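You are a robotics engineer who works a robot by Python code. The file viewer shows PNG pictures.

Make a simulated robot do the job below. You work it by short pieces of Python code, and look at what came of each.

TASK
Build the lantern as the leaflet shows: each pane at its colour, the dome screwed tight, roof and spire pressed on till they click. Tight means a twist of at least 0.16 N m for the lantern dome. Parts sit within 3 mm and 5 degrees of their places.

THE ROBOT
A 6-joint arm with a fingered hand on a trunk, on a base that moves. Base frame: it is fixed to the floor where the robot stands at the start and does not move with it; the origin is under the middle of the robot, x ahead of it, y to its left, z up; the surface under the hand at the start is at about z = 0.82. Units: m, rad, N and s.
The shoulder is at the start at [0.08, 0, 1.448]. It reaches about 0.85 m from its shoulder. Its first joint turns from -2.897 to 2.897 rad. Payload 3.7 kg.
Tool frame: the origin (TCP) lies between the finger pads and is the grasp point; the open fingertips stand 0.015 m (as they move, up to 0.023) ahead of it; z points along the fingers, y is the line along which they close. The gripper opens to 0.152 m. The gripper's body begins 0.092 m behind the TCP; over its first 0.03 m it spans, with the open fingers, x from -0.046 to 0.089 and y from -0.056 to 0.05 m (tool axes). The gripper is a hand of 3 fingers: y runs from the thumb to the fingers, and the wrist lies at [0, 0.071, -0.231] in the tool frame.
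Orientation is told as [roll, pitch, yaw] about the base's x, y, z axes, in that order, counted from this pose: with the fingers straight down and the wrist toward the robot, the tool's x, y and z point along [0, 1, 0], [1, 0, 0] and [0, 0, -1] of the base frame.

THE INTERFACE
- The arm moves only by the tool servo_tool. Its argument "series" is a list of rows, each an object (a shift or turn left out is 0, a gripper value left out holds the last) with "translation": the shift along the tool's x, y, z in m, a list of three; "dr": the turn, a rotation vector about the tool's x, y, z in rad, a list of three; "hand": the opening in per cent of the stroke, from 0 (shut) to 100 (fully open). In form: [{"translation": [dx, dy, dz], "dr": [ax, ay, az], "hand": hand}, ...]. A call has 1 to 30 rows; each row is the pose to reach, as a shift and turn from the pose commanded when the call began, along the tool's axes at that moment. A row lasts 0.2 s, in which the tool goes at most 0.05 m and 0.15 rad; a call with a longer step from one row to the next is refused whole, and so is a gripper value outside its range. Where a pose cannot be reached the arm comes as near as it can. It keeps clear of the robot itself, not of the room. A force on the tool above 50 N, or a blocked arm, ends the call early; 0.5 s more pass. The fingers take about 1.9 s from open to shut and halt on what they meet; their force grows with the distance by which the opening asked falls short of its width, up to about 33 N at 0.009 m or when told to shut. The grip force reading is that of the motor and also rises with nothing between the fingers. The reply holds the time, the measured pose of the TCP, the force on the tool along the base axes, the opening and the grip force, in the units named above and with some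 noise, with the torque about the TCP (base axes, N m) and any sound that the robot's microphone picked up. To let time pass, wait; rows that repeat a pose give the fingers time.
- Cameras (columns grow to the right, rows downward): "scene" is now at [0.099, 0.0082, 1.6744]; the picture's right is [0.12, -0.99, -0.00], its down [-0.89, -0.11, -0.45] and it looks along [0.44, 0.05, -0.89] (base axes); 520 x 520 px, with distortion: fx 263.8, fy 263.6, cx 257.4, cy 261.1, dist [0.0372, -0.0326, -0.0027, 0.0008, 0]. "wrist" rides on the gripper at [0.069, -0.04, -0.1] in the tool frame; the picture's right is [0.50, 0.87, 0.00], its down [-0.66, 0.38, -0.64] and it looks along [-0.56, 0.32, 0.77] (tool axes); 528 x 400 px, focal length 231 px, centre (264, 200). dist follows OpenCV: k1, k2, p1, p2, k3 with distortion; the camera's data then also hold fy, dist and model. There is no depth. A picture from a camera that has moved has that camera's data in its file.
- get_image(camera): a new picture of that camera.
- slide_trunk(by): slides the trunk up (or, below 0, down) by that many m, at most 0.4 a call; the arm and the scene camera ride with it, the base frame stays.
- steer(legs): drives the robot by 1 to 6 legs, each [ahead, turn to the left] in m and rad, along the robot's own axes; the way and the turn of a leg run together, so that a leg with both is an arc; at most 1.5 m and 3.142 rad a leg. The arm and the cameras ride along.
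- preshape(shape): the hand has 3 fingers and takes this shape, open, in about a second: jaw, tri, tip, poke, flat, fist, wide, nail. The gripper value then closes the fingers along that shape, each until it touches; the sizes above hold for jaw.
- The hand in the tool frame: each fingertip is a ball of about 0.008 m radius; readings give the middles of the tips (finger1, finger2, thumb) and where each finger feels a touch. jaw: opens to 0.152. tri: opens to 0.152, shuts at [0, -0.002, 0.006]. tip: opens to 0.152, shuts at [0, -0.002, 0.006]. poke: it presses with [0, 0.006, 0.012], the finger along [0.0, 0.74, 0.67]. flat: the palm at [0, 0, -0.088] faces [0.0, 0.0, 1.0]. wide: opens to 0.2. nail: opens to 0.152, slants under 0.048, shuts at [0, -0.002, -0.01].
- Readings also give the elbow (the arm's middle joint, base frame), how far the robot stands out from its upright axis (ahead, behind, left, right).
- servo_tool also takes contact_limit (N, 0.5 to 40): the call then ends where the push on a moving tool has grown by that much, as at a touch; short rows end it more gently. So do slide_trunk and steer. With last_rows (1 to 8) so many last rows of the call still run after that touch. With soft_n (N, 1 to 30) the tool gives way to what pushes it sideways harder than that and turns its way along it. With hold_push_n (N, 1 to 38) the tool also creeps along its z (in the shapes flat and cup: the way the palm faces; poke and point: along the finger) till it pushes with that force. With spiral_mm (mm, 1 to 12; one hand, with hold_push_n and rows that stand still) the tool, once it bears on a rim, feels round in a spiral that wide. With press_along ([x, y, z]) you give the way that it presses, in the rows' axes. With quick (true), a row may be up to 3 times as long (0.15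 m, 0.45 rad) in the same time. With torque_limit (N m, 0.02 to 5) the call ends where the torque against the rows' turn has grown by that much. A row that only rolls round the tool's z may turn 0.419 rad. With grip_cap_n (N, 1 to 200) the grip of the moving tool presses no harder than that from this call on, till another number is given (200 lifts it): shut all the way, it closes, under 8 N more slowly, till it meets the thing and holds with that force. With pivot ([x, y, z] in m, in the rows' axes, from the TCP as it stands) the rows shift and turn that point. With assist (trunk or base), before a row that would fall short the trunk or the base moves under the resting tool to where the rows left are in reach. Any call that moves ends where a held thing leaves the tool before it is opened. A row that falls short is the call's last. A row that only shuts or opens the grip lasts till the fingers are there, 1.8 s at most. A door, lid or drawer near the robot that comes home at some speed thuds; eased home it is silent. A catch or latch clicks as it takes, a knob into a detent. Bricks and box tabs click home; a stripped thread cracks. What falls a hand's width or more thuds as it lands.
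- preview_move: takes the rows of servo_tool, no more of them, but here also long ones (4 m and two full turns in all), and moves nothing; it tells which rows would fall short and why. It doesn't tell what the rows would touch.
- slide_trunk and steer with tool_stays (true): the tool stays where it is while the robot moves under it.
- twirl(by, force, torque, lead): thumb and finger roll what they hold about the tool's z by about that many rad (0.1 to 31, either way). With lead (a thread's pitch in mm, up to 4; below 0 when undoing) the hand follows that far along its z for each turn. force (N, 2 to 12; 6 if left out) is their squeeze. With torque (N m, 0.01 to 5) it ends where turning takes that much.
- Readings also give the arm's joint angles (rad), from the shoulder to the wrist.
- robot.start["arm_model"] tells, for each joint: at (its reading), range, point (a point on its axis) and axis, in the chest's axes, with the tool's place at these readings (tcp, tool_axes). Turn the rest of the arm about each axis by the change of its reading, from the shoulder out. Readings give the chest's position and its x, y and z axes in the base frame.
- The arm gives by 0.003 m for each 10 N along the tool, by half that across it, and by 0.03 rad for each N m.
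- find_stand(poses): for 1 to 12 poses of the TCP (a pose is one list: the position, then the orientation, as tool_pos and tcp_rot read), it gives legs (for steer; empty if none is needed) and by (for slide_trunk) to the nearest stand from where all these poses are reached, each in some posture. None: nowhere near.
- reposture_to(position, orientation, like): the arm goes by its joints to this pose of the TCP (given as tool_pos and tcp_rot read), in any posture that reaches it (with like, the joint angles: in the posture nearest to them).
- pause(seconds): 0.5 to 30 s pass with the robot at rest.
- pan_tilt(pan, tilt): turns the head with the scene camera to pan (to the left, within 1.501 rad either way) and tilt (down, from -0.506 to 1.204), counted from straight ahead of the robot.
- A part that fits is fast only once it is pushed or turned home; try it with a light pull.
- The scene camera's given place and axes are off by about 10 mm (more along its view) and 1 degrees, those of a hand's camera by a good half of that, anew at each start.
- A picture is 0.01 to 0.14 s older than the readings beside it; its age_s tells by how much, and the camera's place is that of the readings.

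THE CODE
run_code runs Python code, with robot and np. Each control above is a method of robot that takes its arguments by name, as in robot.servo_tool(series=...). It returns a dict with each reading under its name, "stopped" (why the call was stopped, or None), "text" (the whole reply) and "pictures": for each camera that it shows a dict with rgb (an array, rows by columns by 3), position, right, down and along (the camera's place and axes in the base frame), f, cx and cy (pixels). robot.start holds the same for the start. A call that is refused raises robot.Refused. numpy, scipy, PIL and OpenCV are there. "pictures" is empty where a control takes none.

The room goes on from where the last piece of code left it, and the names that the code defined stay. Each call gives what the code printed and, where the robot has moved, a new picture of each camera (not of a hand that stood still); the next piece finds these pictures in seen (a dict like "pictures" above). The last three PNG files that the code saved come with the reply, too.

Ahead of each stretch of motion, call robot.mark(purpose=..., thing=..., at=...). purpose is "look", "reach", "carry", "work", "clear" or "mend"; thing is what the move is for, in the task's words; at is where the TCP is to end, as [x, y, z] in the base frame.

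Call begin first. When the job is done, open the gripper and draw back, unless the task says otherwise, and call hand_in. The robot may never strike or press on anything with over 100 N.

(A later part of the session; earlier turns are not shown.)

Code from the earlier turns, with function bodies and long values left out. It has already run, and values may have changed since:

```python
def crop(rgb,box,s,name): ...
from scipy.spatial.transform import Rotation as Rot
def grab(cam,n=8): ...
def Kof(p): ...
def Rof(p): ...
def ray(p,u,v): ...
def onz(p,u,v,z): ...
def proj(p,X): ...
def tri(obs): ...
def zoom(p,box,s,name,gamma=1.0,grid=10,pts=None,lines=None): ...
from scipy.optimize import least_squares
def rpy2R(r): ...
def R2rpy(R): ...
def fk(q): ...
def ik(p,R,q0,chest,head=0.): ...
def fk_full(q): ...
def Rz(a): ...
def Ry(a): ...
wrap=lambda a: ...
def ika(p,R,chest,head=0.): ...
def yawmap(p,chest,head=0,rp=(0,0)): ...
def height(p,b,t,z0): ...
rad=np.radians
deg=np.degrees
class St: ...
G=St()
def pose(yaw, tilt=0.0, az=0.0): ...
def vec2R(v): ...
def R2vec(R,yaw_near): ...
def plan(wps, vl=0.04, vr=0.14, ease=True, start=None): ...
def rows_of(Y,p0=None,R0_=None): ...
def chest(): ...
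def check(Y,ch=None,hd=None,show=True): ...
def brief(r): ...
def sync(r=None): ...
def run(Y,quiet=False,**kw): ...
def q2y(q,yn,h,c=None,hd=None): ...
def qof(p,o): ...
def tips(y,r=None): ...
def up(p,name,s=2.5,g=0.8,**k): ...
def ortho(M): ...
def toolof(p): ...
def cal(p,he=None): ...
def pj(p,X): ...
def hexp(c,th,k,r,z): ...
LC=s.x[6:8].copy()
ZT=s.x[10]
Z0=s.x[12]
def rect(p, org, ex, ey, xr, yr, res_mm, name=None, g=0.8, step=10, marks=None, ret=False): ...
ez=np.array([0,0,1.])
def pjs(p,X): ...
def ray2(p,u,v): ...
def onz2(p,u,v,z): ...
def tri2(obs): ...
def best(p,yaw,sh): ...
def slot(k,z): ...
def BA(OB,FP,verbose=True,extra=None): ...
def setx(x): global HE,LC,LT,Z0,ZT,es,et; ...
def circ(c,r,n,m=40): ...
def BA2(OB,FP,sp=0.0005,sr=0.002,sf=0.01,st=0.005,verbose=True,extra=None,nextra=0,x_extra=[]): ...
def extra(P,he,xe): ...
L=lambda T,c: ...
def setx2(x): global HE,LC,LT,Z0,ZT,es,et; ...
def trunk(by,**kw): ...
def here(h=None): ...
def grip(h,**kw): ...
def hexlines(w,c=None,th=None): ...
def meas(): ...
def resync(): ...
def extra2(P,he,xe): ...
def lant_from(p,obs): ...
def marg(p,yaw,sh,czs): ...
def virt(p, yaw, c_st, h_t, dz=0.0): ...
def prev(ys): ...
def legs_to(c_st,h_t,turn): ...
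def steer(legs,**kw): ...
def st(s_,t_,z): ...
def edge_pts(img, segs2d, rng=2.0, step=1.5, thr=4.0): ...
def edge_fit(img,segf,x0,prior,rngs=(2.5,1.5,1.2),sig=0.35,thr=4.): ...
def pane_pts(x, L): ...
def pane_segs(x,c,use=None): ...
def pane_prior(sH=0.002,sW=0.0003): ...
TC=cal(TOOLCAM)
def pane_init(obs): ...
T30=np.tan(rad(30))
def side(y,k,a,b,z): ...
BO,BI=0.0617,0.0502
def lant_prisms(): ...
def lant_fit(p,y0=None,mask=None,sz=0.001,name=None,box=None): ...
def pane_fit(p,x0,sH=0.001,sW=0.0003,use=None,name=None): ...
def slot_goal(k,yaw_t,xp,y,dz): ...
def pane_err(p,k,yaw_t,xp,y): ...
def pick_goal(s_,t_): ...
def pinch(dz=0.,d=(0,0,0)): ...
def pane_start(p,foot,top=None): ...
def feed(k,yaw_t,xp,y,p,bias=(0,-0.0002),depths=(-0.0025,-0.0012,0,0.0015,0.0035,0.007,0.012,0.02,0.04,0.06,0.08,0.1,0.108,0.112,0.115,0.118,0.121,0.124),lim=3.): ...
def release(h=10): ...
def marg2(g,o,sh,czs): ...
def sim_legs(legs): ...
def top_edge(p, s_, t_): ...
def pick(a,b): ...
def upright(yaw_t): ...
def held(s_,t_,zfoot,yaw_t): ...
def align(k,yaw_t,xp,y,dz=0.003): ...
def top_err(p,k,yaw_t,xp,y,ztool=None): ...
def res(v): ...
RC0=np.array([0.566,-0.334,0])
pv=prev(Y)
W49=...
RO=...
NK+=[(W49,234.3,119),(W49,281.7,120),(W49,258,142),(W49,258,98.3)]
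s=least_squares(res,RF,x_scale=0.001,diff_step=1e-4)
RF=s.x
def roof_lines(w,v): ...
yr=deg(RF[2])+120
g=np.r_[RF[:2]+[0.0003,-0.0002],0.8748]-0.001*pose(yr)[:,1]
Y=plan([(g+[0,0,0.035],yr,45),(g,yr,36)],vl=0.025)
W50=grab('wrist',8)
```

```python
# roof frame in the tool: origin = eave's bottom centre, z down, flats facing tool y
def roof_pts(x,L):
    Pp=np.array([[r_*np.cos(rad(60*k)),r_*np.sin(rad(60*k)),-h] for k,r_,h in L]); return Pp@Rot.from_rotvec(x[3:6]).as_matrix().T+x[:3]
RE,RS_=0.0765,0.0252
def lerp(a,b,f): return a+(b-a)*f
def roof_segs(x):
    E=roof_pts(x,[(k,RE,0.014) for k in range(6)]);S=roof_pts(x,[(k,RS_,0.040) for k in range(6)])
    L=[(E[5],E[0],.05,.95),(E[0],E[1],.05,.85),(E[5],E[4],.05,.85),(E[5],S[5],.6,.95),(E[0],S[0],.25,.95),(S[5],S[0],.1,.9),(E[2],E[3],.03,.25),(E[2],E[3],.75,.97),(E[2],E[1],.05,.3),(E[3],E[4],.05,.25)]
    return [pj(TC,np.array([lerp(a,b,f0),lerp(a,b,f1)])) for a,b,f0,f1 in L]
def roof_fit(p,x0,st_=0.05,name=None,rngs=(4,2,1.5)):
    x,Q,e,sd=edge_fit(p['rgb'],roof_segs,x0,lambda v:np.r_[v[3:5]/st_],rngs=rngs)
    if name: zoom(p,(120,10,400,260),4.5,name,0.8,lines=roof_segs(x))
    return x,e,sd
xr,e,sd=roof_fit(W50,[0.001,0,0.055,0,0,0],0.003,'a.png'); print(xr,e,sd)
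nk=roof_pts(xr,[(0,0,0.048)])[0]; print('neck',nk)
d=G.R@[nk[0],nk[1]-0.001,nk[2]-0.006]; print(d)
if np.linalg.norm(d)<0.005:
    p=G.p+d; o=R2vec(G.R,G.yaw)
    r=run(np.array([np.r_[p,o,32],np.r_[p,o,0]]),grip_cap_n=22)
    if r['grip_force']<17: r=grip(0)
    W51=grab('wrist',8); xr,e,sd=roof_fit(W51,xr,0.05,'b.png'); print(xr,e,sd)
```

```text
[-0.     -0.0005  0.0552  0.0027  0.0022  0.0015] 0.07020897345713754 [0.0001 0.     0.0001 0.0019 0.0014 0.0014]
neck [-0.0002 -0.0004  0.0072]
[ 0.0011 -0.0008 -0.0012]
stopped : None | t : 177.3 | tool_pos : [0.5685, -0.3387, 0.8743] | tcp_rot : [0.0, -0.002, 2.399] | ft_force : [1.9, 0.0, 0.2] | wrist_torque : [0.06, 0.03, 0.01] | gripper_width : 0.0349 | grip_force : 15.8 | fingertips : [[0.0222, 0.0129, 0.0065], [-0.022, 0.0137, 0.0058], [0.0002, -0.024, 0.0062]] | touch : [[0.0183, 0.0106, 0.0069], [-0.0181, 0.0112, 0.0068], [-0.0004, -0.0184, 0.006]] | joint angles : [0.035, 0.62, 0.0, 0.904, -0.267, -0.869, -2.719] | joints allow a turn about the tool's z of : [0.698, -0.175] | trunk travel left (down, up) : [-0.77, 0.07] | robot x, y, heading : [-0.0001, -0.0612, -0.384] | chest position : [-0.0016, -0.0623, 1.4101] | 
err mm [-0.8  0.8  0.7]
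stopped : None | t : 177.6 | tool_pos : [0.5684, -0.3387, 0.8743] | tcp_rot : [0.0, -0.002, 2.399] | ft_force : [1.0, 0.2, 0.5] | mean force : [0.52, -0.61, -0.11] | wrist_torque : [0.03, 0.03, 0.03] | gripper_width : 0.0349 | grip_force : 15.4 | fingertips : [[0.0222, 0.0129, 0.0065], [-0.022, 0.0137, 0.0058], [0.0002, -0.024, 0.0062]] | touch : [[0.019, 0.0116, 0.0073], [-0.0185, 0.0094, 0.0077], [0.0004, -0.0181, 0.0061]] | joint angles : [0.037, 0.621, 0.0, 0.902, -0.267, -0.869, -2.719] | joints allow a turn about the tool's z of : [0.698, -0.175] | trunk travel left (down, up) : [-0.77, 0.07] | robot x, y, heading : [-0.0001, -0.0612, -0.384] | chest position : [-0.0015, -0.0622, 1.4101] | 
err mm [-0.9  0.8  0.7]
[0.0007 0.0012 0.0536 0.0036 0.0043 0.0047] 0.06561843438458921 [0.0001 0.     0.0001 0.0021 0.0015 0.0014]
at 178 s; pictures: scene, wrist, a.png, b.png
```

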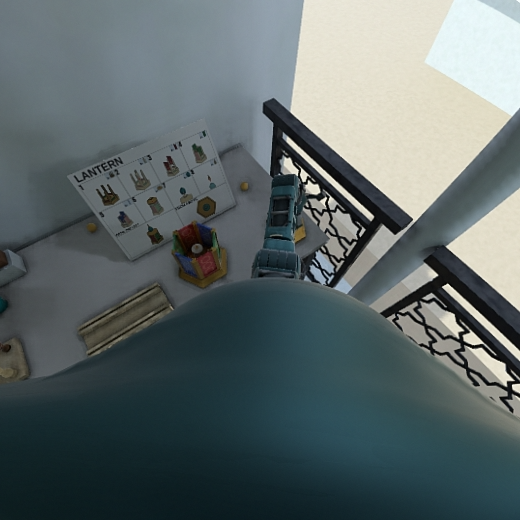

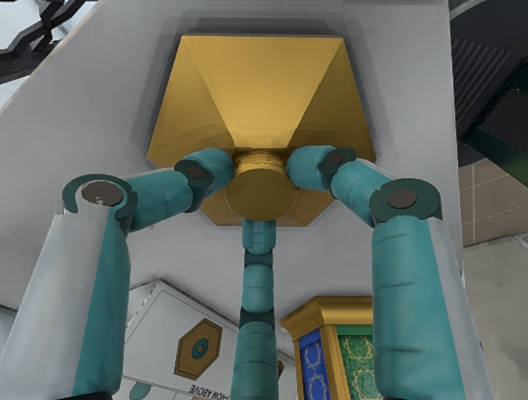

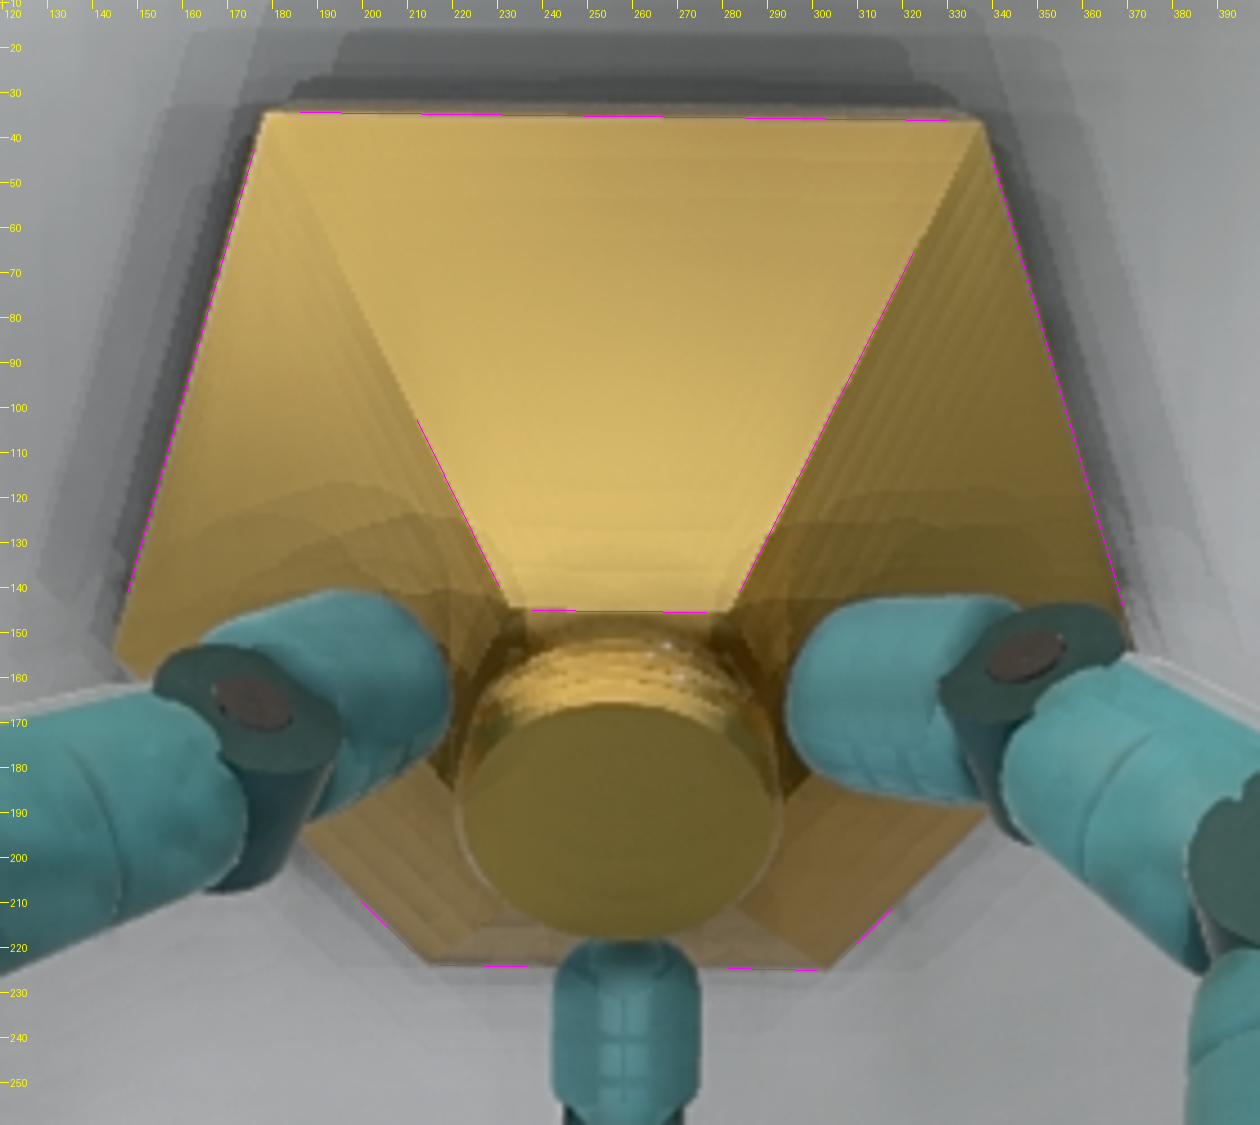

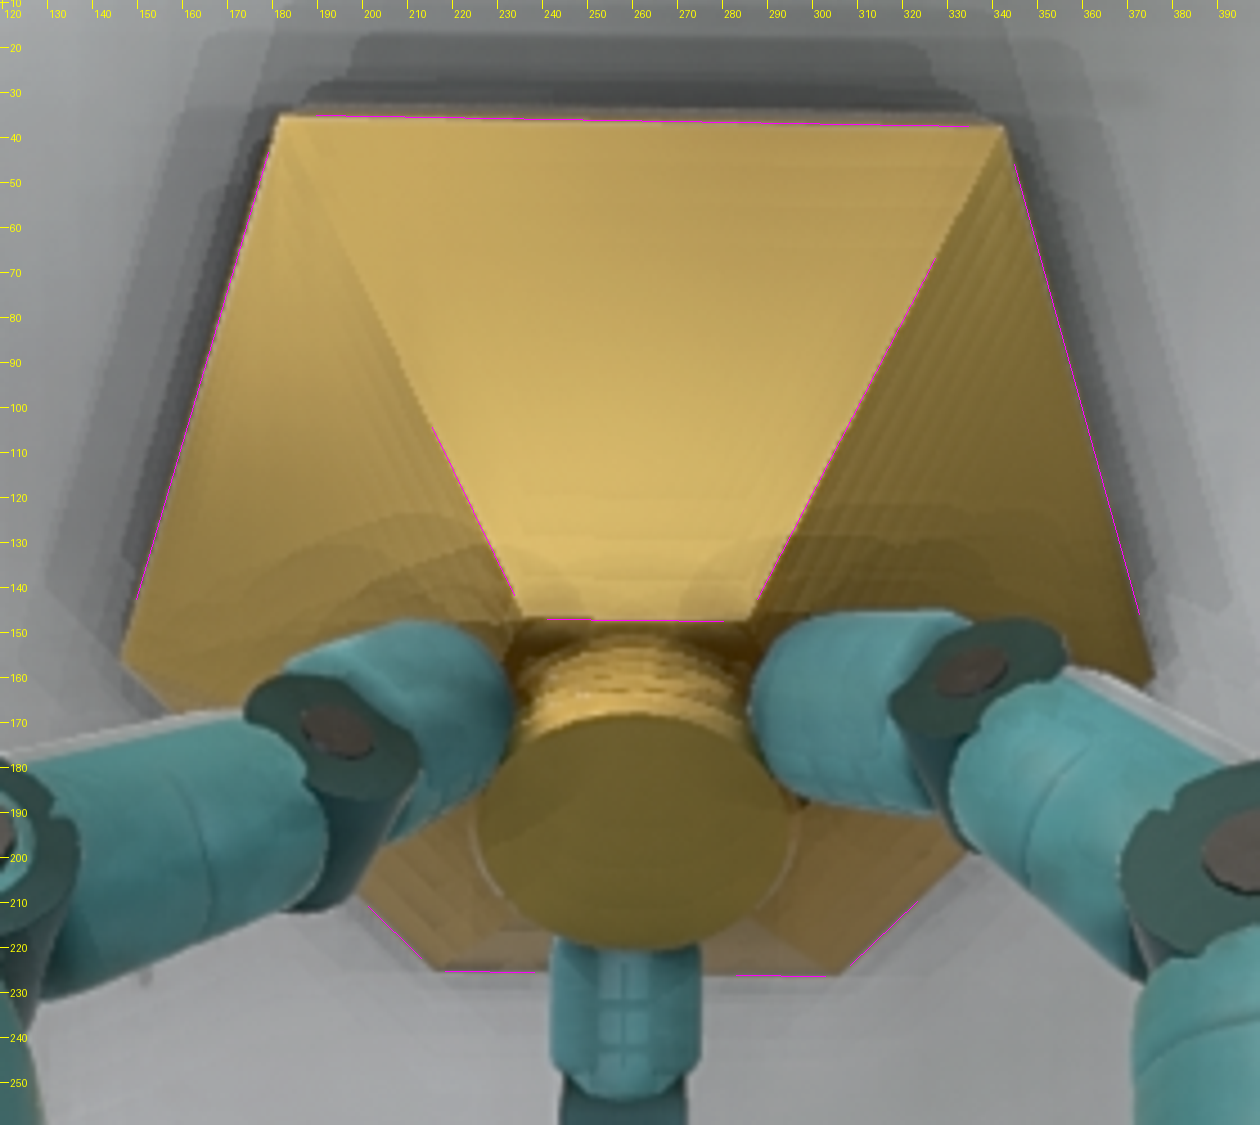

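```python
yL=np.array([0.5144,-0.0291,rad(18.9),0.0003])
def roof_goal(xr,y,dz):
    R=pose(deg(y[2])+120)@Rot.from_rotvec(xr[3:6]).as_matrix().T
    return np.r_[y[:2],ZT+y[3]+dz]-R@xr[:3],R2vec(R,deg(y[2])+120)
xr0=xr.copy(); xr0[3:5]=0
g,o=roof_goal(xr0,yL,0.012)
robot.mark(purpose='carry',thing='roof',at=[g[0],g[1],1.015])
resync(); p0=G.p.copy(); o0=R2vec(G.R,G.yaw)
Y=plan([(p0+[0,0,0.03],o0,0),(np.array([0.56,-0.30,0.99]),o,0),(np.array([0.543,-0.205,1.04]),o,0)],vl=0.03); print(check(Y,show=False))
r=run(Y)
W52=grab('wrist',12); xr,e,sd=roof_fit(W52,xr,0.05); print(xr,e,sd)
up(W52,'a.png',lines=roof_segs(xr)+hexlines(cal(W52)))
```

```text
0.18989810257371476
stopped : None | t : 180.0 | tool_pos : [0.5433, -0.2068, 1.0419] | tcp_rot : [0.003, 0.006, 2.426] | ft_force : [0.1, -0.5, -3.0] | wrist_torque : [-0.03, 0.01, 0.01] | gripper_width : 0.0352 | grip_force : 22.1 | fingertips : [[0.0222, 0.0129, 0.0065], [-0.022, 0.0137, 0.0058], [-0.0004, -0.0229, 0.0057]] | touch : [[0.0176, 0.0104, 0.0073], [-0.0192, 0.0095, 0.0067], [0.0004, -0.0181, 0.0046]] | joint angles : [-0.229, 0.517, 0.0, 1.754, -0.351, -1.642, -2.726] | joints allow a turn about the tool's z of : [0.873, -0.175] | trunk travel left (down, up) : [-0.77, 0.07] | robot x, y, heading : [-0.0001, -0.0612, -0.384] | chest position : [-0.0012, -0.0621, 1.4101] | 
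err mm [ 0.3 -1.8  1.9]
[0.0005 0.0005 0.0537 0.0194 0.0033 0.0056] 0.10019510921623069 [0.0001 0.0001 0.0001 0.0022 0.0015 0.0014]
at 180 s; pictures: scene, wrist, a.png
```

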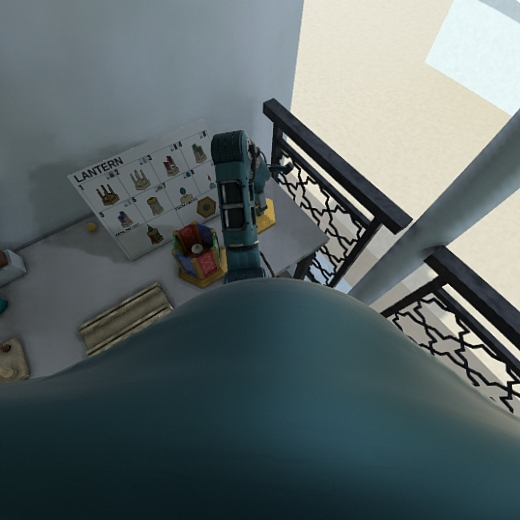

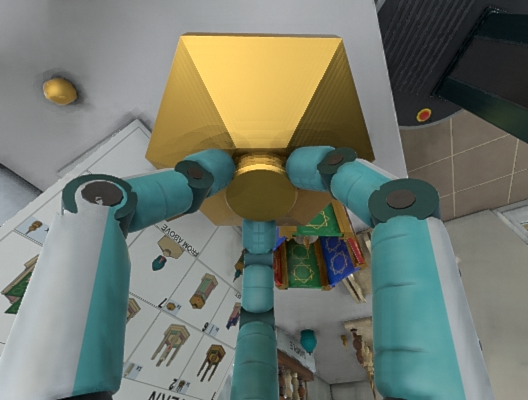

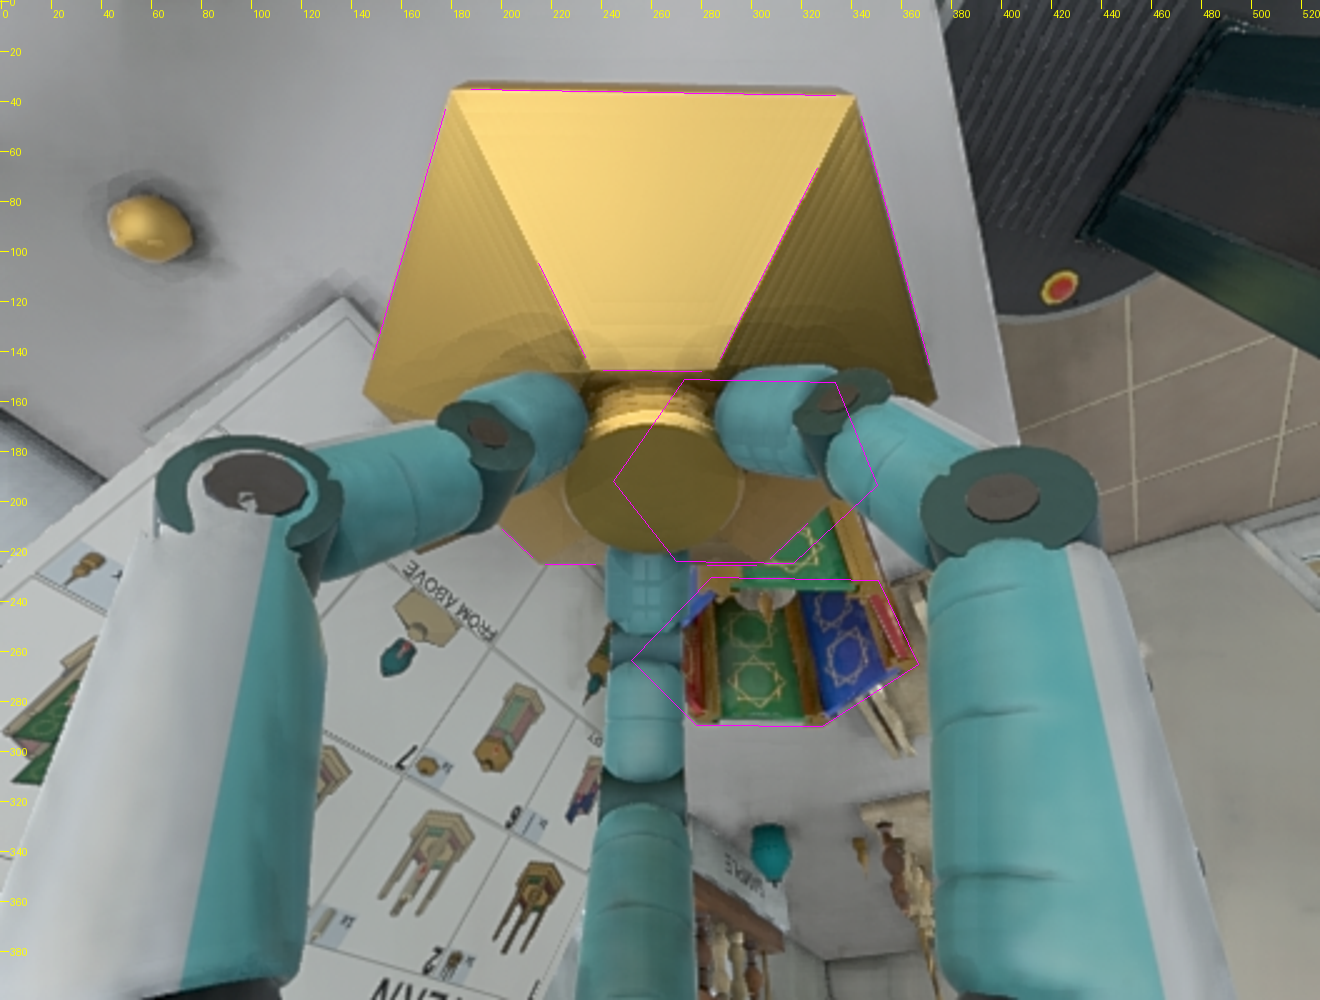

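```python
resync(); g,o=roof_goal(xr,yL,0.006); print(g,o)
Y=plan([(g+[0.006,-0.04,0.008],o,0),(g,o,0)],vl=0.03); print(check(Y,show=False))
r=run(Y)
W53=grab('wrist',16); xr,e,sd=roof_fit(W53,xr,0.05); print(xr,e,sd); t,R=toolof(W53); print('roof foot',t+R@xr[:3],R2vec(R@Rot.from_rotvec(xr[3:6]).as_matrix(),139))
up(W53,'a.png',lines=hexlines(cal(W53))); zoom(W53,(165,0,365,60),7,'b.png',0.8,lines=hexlines(cal(W53)))
S5=grab('scene',10); zoom(S5,(150,170,270,290),9,'c.png',0.7)
```

```text
[ 0.5157 -0.0299  1.0289] [139.2217  -0.7135   0.8701]
0.2067593518683799
stopped : None | t : 182.0 | tool_pos : [0.5178, -0.0309, 1.0299] | tcp_rot : [-0.004, -0.017, 2.426] | ft_force : [1.0, -0.1, -3.1] | wrist_torque : [0.02, 0.04, 0.01] | gripper_width : 0.0352 | grip_force : 21.7 | fingertips : [[0.0222, 0.0129, 0.0065], [-0.022, 0.0137, 0.0058], [-0.0004, -0.0229, 0.0057]] | touch : [[0.018, 0.0107, 0.006], [-0.0175, 0.0095, 0.0072], [0.0001, -0.018, 0.005]] | joint angles : [-0.646, 0.466, 0.0, 1.803, -0.562, -1.798, -2.429] | joints allow a turn about the tool's z of : [0.349, -0.698] | trunk travel left (down, up) : [-0.77, 0.07] | robot x, y, heading : [-0.0001, -0.0612, -0.384] | chest position : [-0.0014, -0.0619, 1.4101] | 
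err mm [ 2.1 -1.   1. ]
[0.0004 0.0005 0.0537 0.0203 0.0017 0.0068] 0.0995742689580484 [0.0001 0.0001 0.0001 0.0021 0.0015 0.0014]
roof foot [ 0.5163 -0.0279  0.9751] [138.6695   0.2802   0.0506]
at 182 s; pictures: scene, wrist, a.png, b.png, c.png
```

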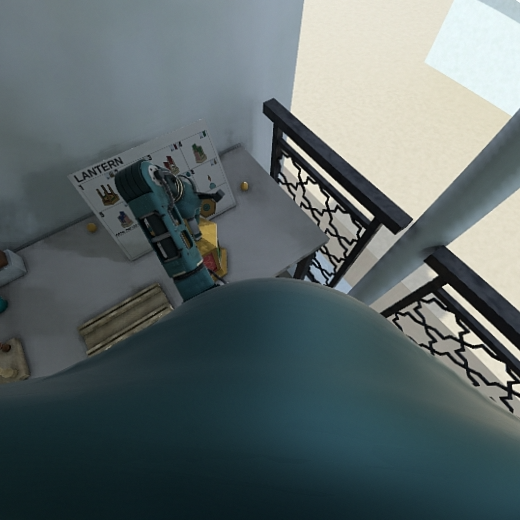

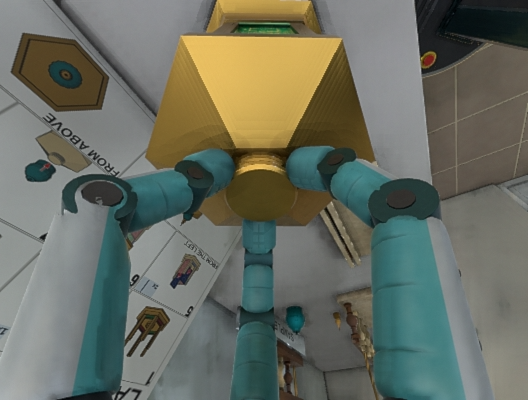

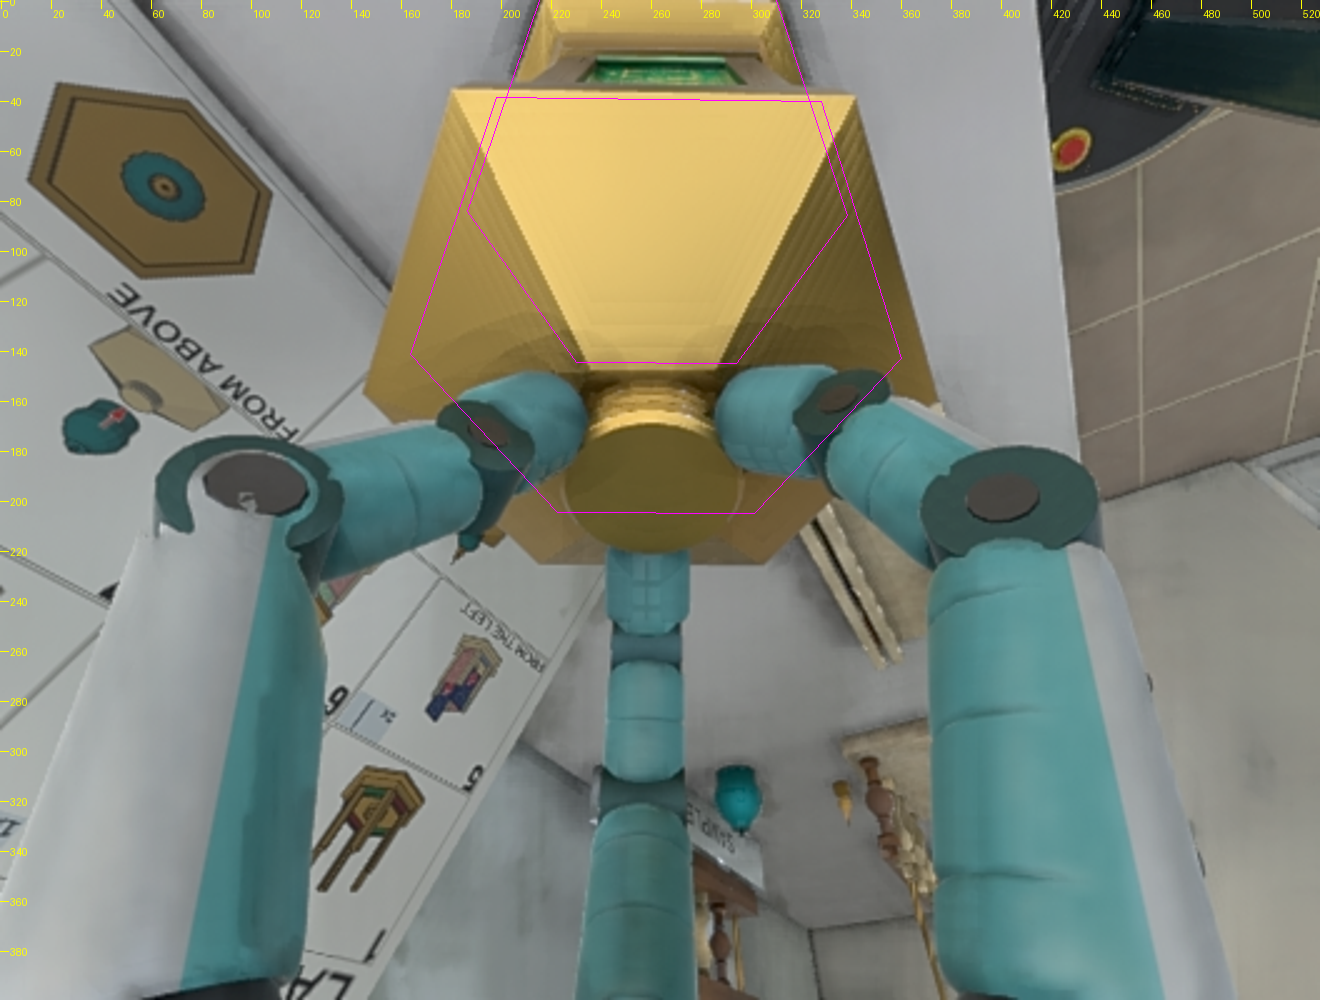

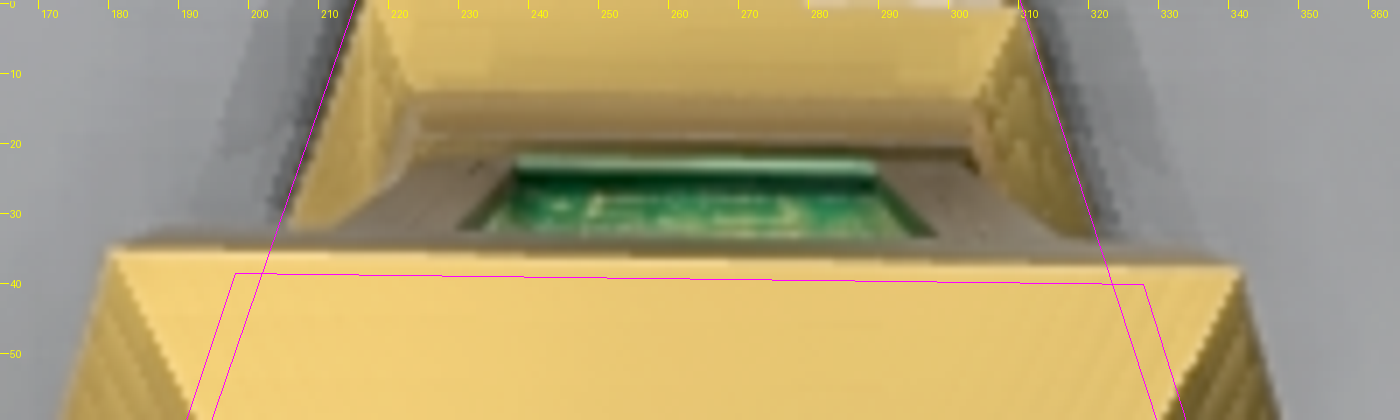

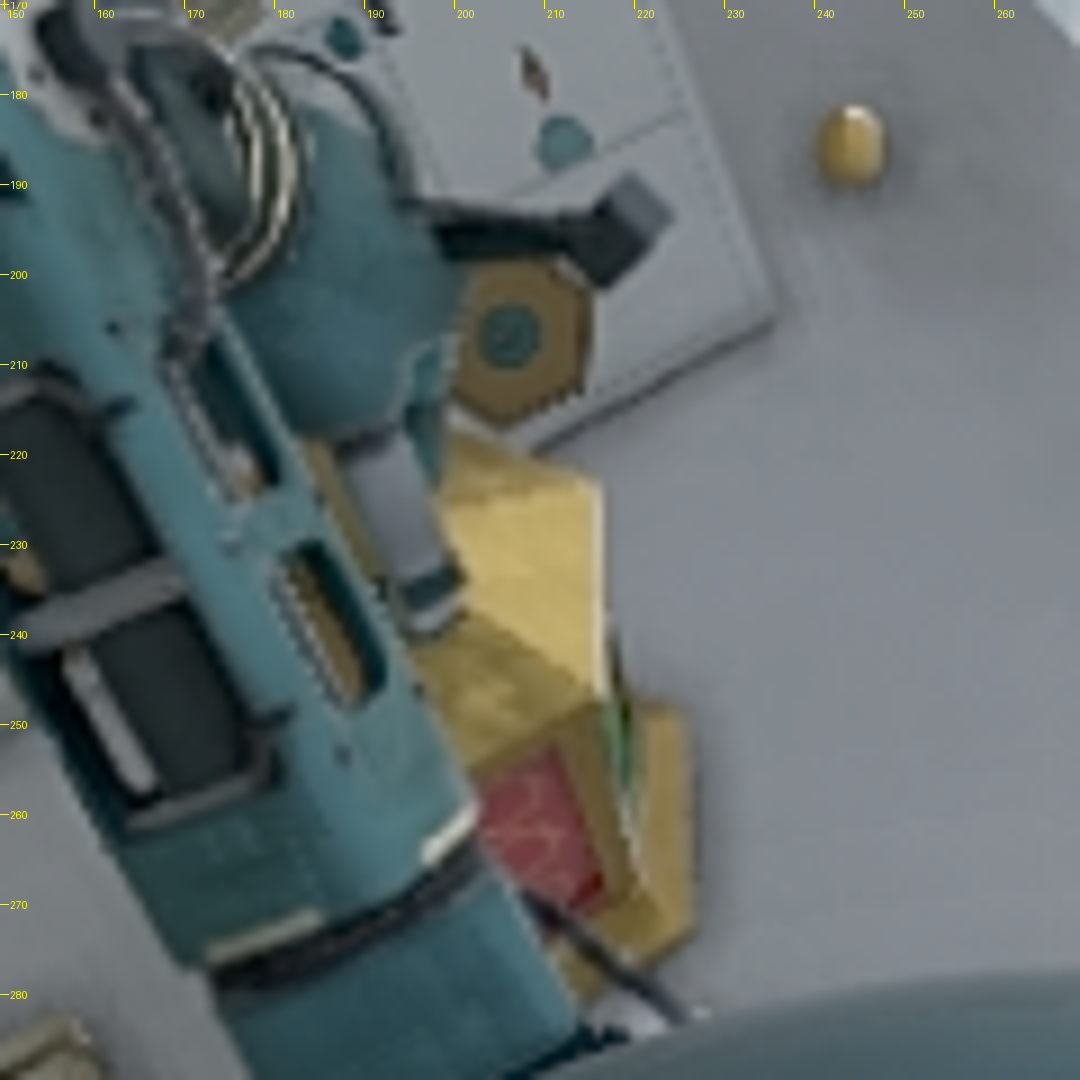

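```python
import inspect
W54=grab('wrist',6); S6=grab('scene',6)
up(W54,'w54.png'); up(S6,'s6.png')
```

```text
at 182 s; pictures: w54.png, s6.png
```

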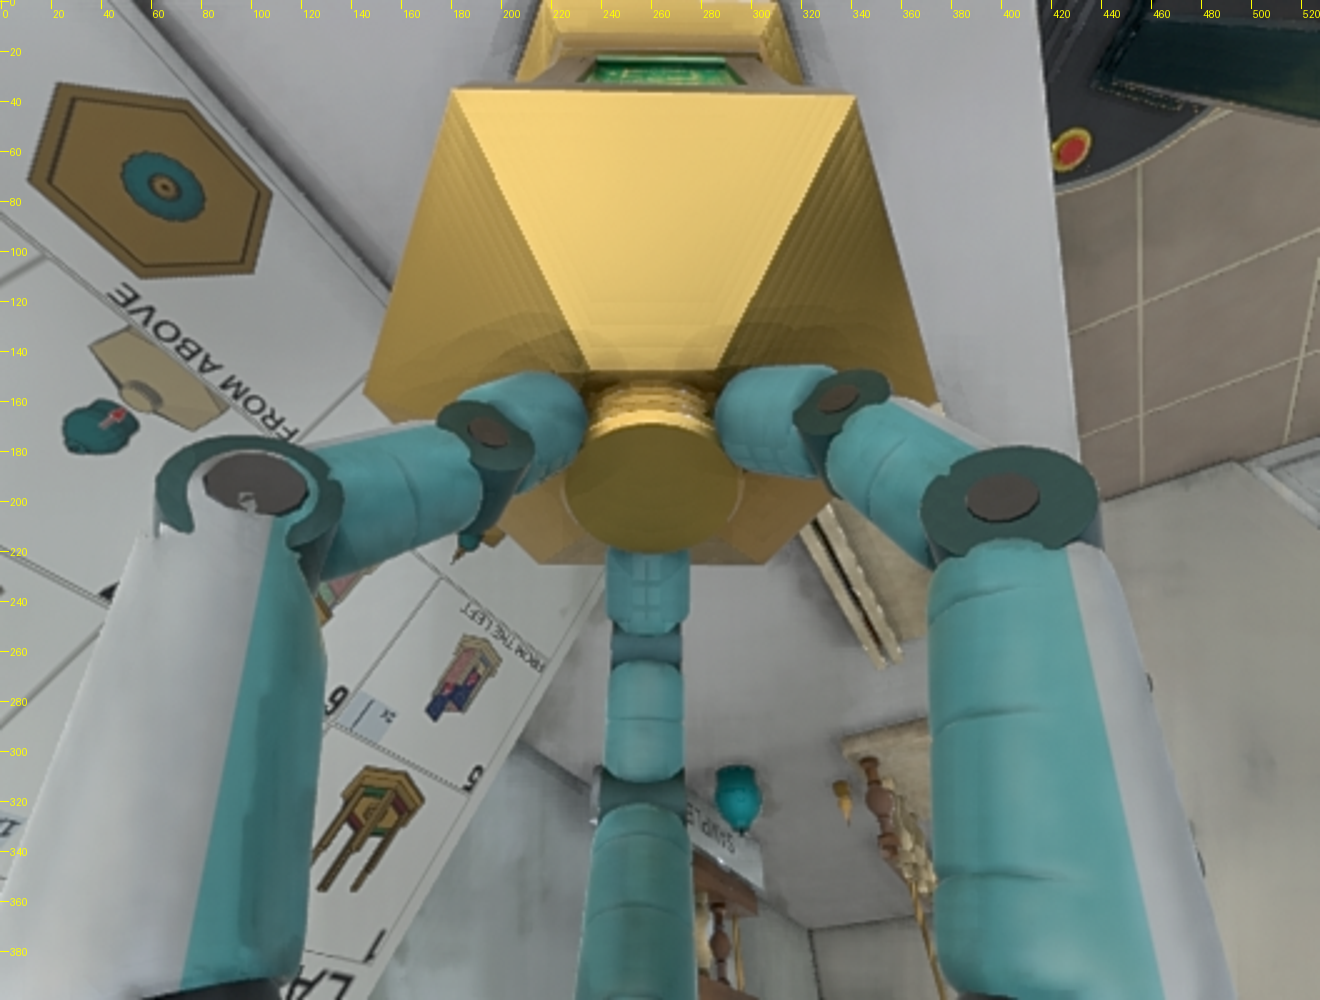

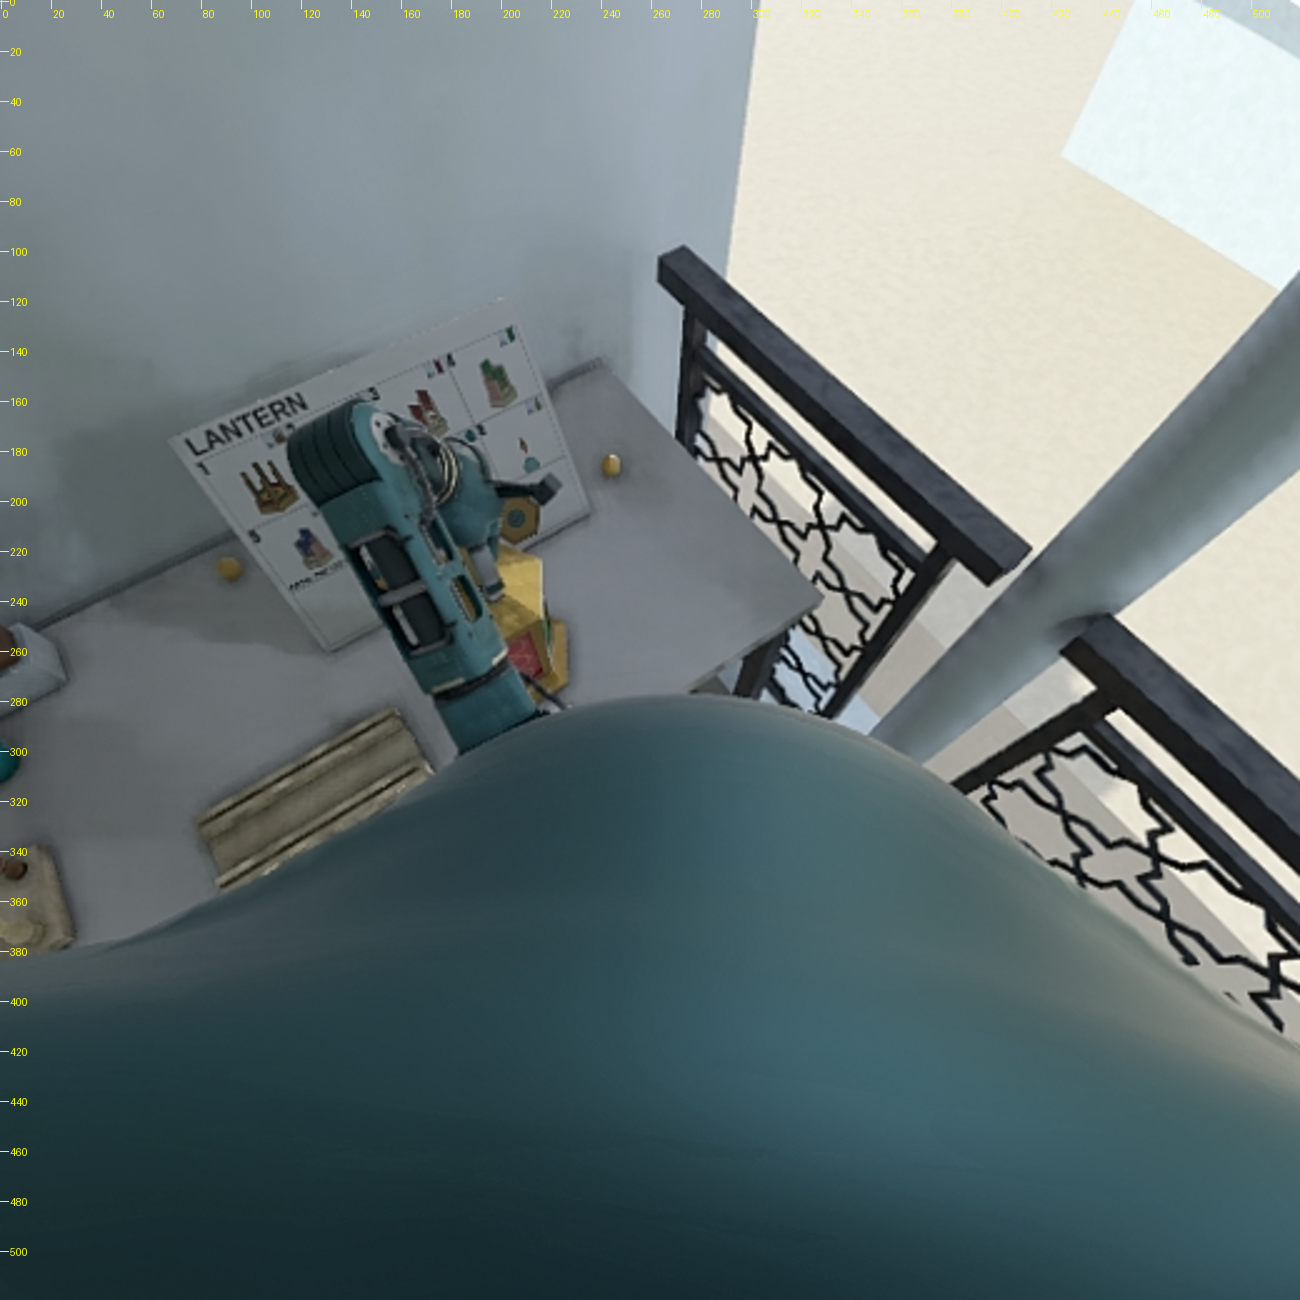

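```python
for W in (W53,W54):
    y,e,sd,n=lant_fit(W,yL,mask=lambda c:c[1]>31,name='lf.png',box=(190,0,340,50))
    p,R=toolof(W); xr2,e2,sd2=roof_fit(W,xr)
    print(y.round(4),deg(y[2]),e,sd.round(4),n,'foot',(p+R@xr2[:3]).round(4),R2vec(R@Rot.from_rotvec(xr2[3:6]).as_matrix(),139).round(2),p.round(4))
zoom(W54,(190,0,340,50),9,'z.png',0.8)
```

```text
[ 0.513  -0.0282  0.3604 -0.    ] 20.647586761873463 0.43427032935538806 [0.0007 0.0004 0.0206 0.001 ] 24 foot [ 0.5163 -0.0279  0.9751] [138.67   0.28   0.05] [ 0.5174 -0.0287  1.0288]
[ 0.513  -0.0282  0.3607 -0.    ] 20.667848534180894 0.4358606139476274 [0.0007 0.0004 0.0207 0.001 ] 24 foot [ 0.5163 -0.0279  0.9751] [138.67   0.28   0.05] [ 0.5174 -0.0287  1.0288]
at 182 s; pictures: lf.png, z.png
```

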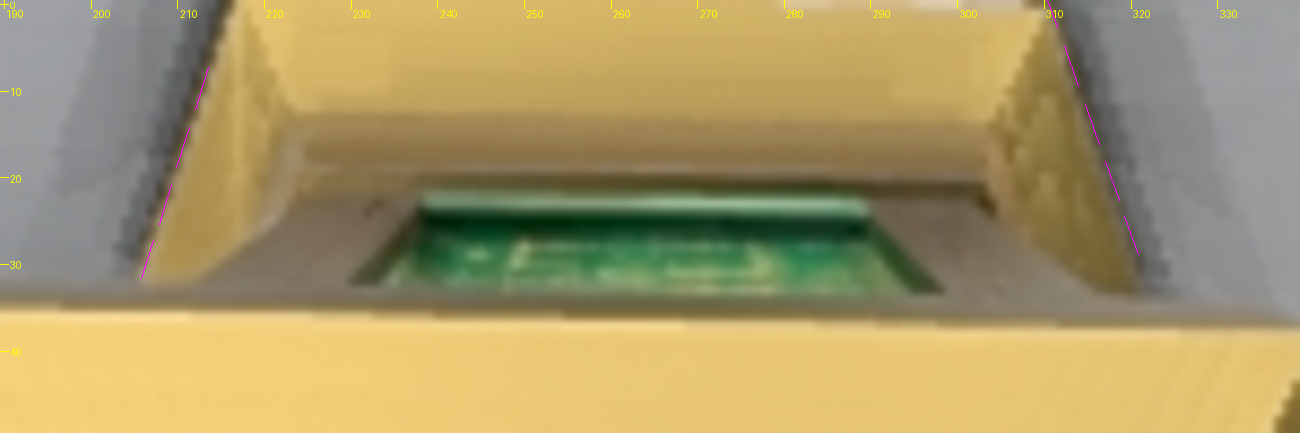

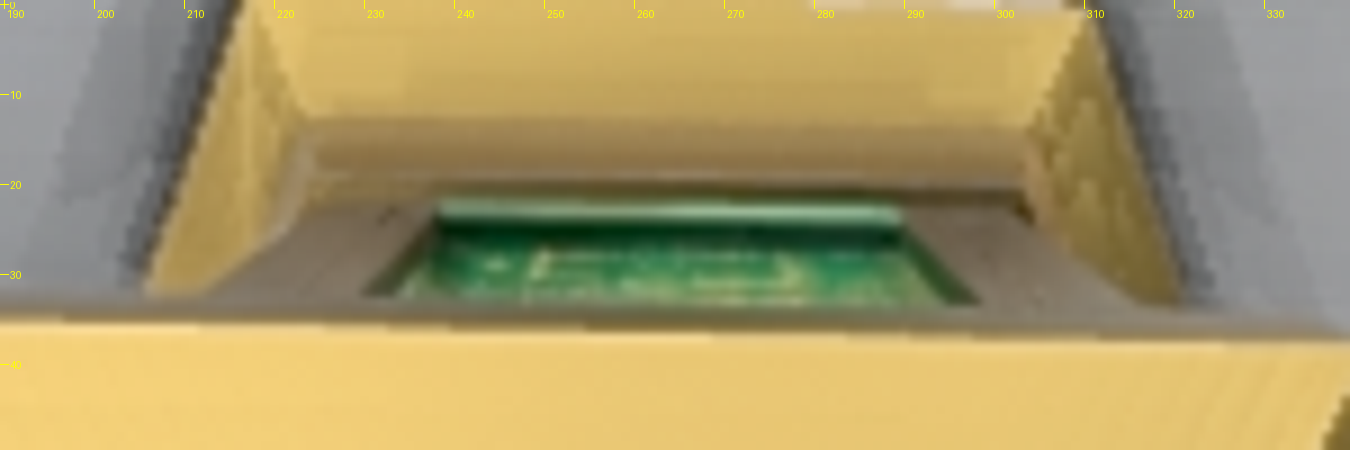

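```python
w=cal(W54)
def segs4(y):
    L=[((4,-0.022,BO,0.858),(4,0.022,BO,0.858)),((4,-0.035,0.0655,0.851),(4,0.035,0.0655,0.851))]
    for sg in (1,-1):
        L+=[((4,sg*0.0232,BO,0.865),(4,sg*0.0232,BO,0.925)),((4,sg*BO*T30,BO,0.865),(4,sg*BO*T30,BO,0.93)),((4,sg*0.078*T30,0.078,Z0),(4+sg,0.0,0.078,Z0)),((4,sg*0.078*T30,0.078,Z0),(4,sg*0.0655*T30,0.0655,0.851))]
    return [pj(w,np.array([side(y,*a),side(y,*b)])) for a,b in L]
zoom(W54,(190,0,340,50),9,'z.png',0.8,lines=segs4(np.array([0.5144,-0.0291,rad(18.9),0])))
print(BO,BI)
# camera position, roof edges in the same picture
print(w['position'])
zoom(W54,(160,0,360,60),6.5,'z2.png',0.8,lines=roof_segs(xr)+[pj(TC,roof_pts(xr,[(k,RE,0.0) for k in range(7)]))])
```

```text
0.0617 0.0502
[ 0.4998 -0.1072  1.1223]
at 182 s; pictures: z.png, z2.png
```

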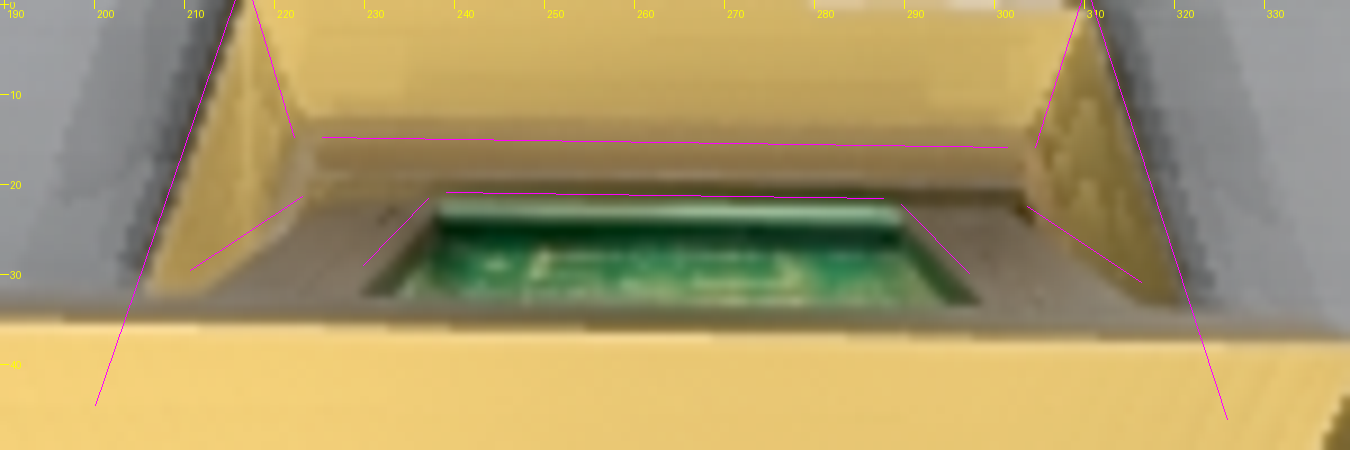

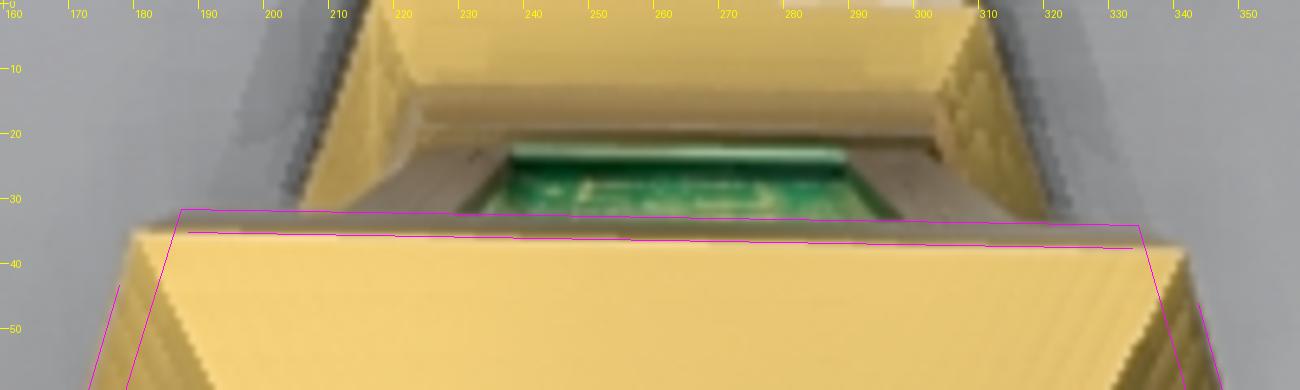

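```python
def segs5(y,w=w):
    bo=y[4]; L=[((4,-0.021,bo,0.858),(4,0.021,bo,0.858))]
    for sg in (1,-1):
        L+=[((4,sg*0.0232,bo,0.868),(4,sg*0.0232,bo,0.925)),((4,sg*bo*T30,bo,0.88),(4,sg*bo*T30,bo,0.925))]
        a=(4+sg,-sg*0.078*T30*0.9,0.078,Z0); b=(4+sg,-sg*0.078*T30*0.05,0.078,Z0); L+=[(a,b)]
    return [pj(w,np.array([side(y,*a),side(y,*b)])) for a,b in L]
for sb in (1e-5,0.002):
    y,Q,e,sd=edge_fit(W54['rgb'],segs5,np.r_[0.5144,-0.0285,rad(18.9),0,BO],lambda y:np.r_[y[3]/0.001,(y[2]-rad(18.9))/0.01,(y[4]-BO)/sb],rngs=(2.5,2,1.5))
    print(y.round(4),deg(y[2]),e,sd.round(4))
    zoom(W54,(190,0,340,50),9,f'z{sb}.png',0.8,lines=segs5(y),pts=Q)
```

```text
[ 0.514  -0.0276  0.3389  0.0019  0.0617] 19.41636873544888 0.2789350594681689 [0.0001 0.0001 0.0043 0.0008 0.    ]
[ 0.514  -0.0278  0.338   0.0013  0.0615] 19.364970409426714 0.27389783220280817 [0.0001 0.0003 0.0042 0.0011 0.0002]
at 182 s; pictures: z1e-05.png, z0.002.png
```

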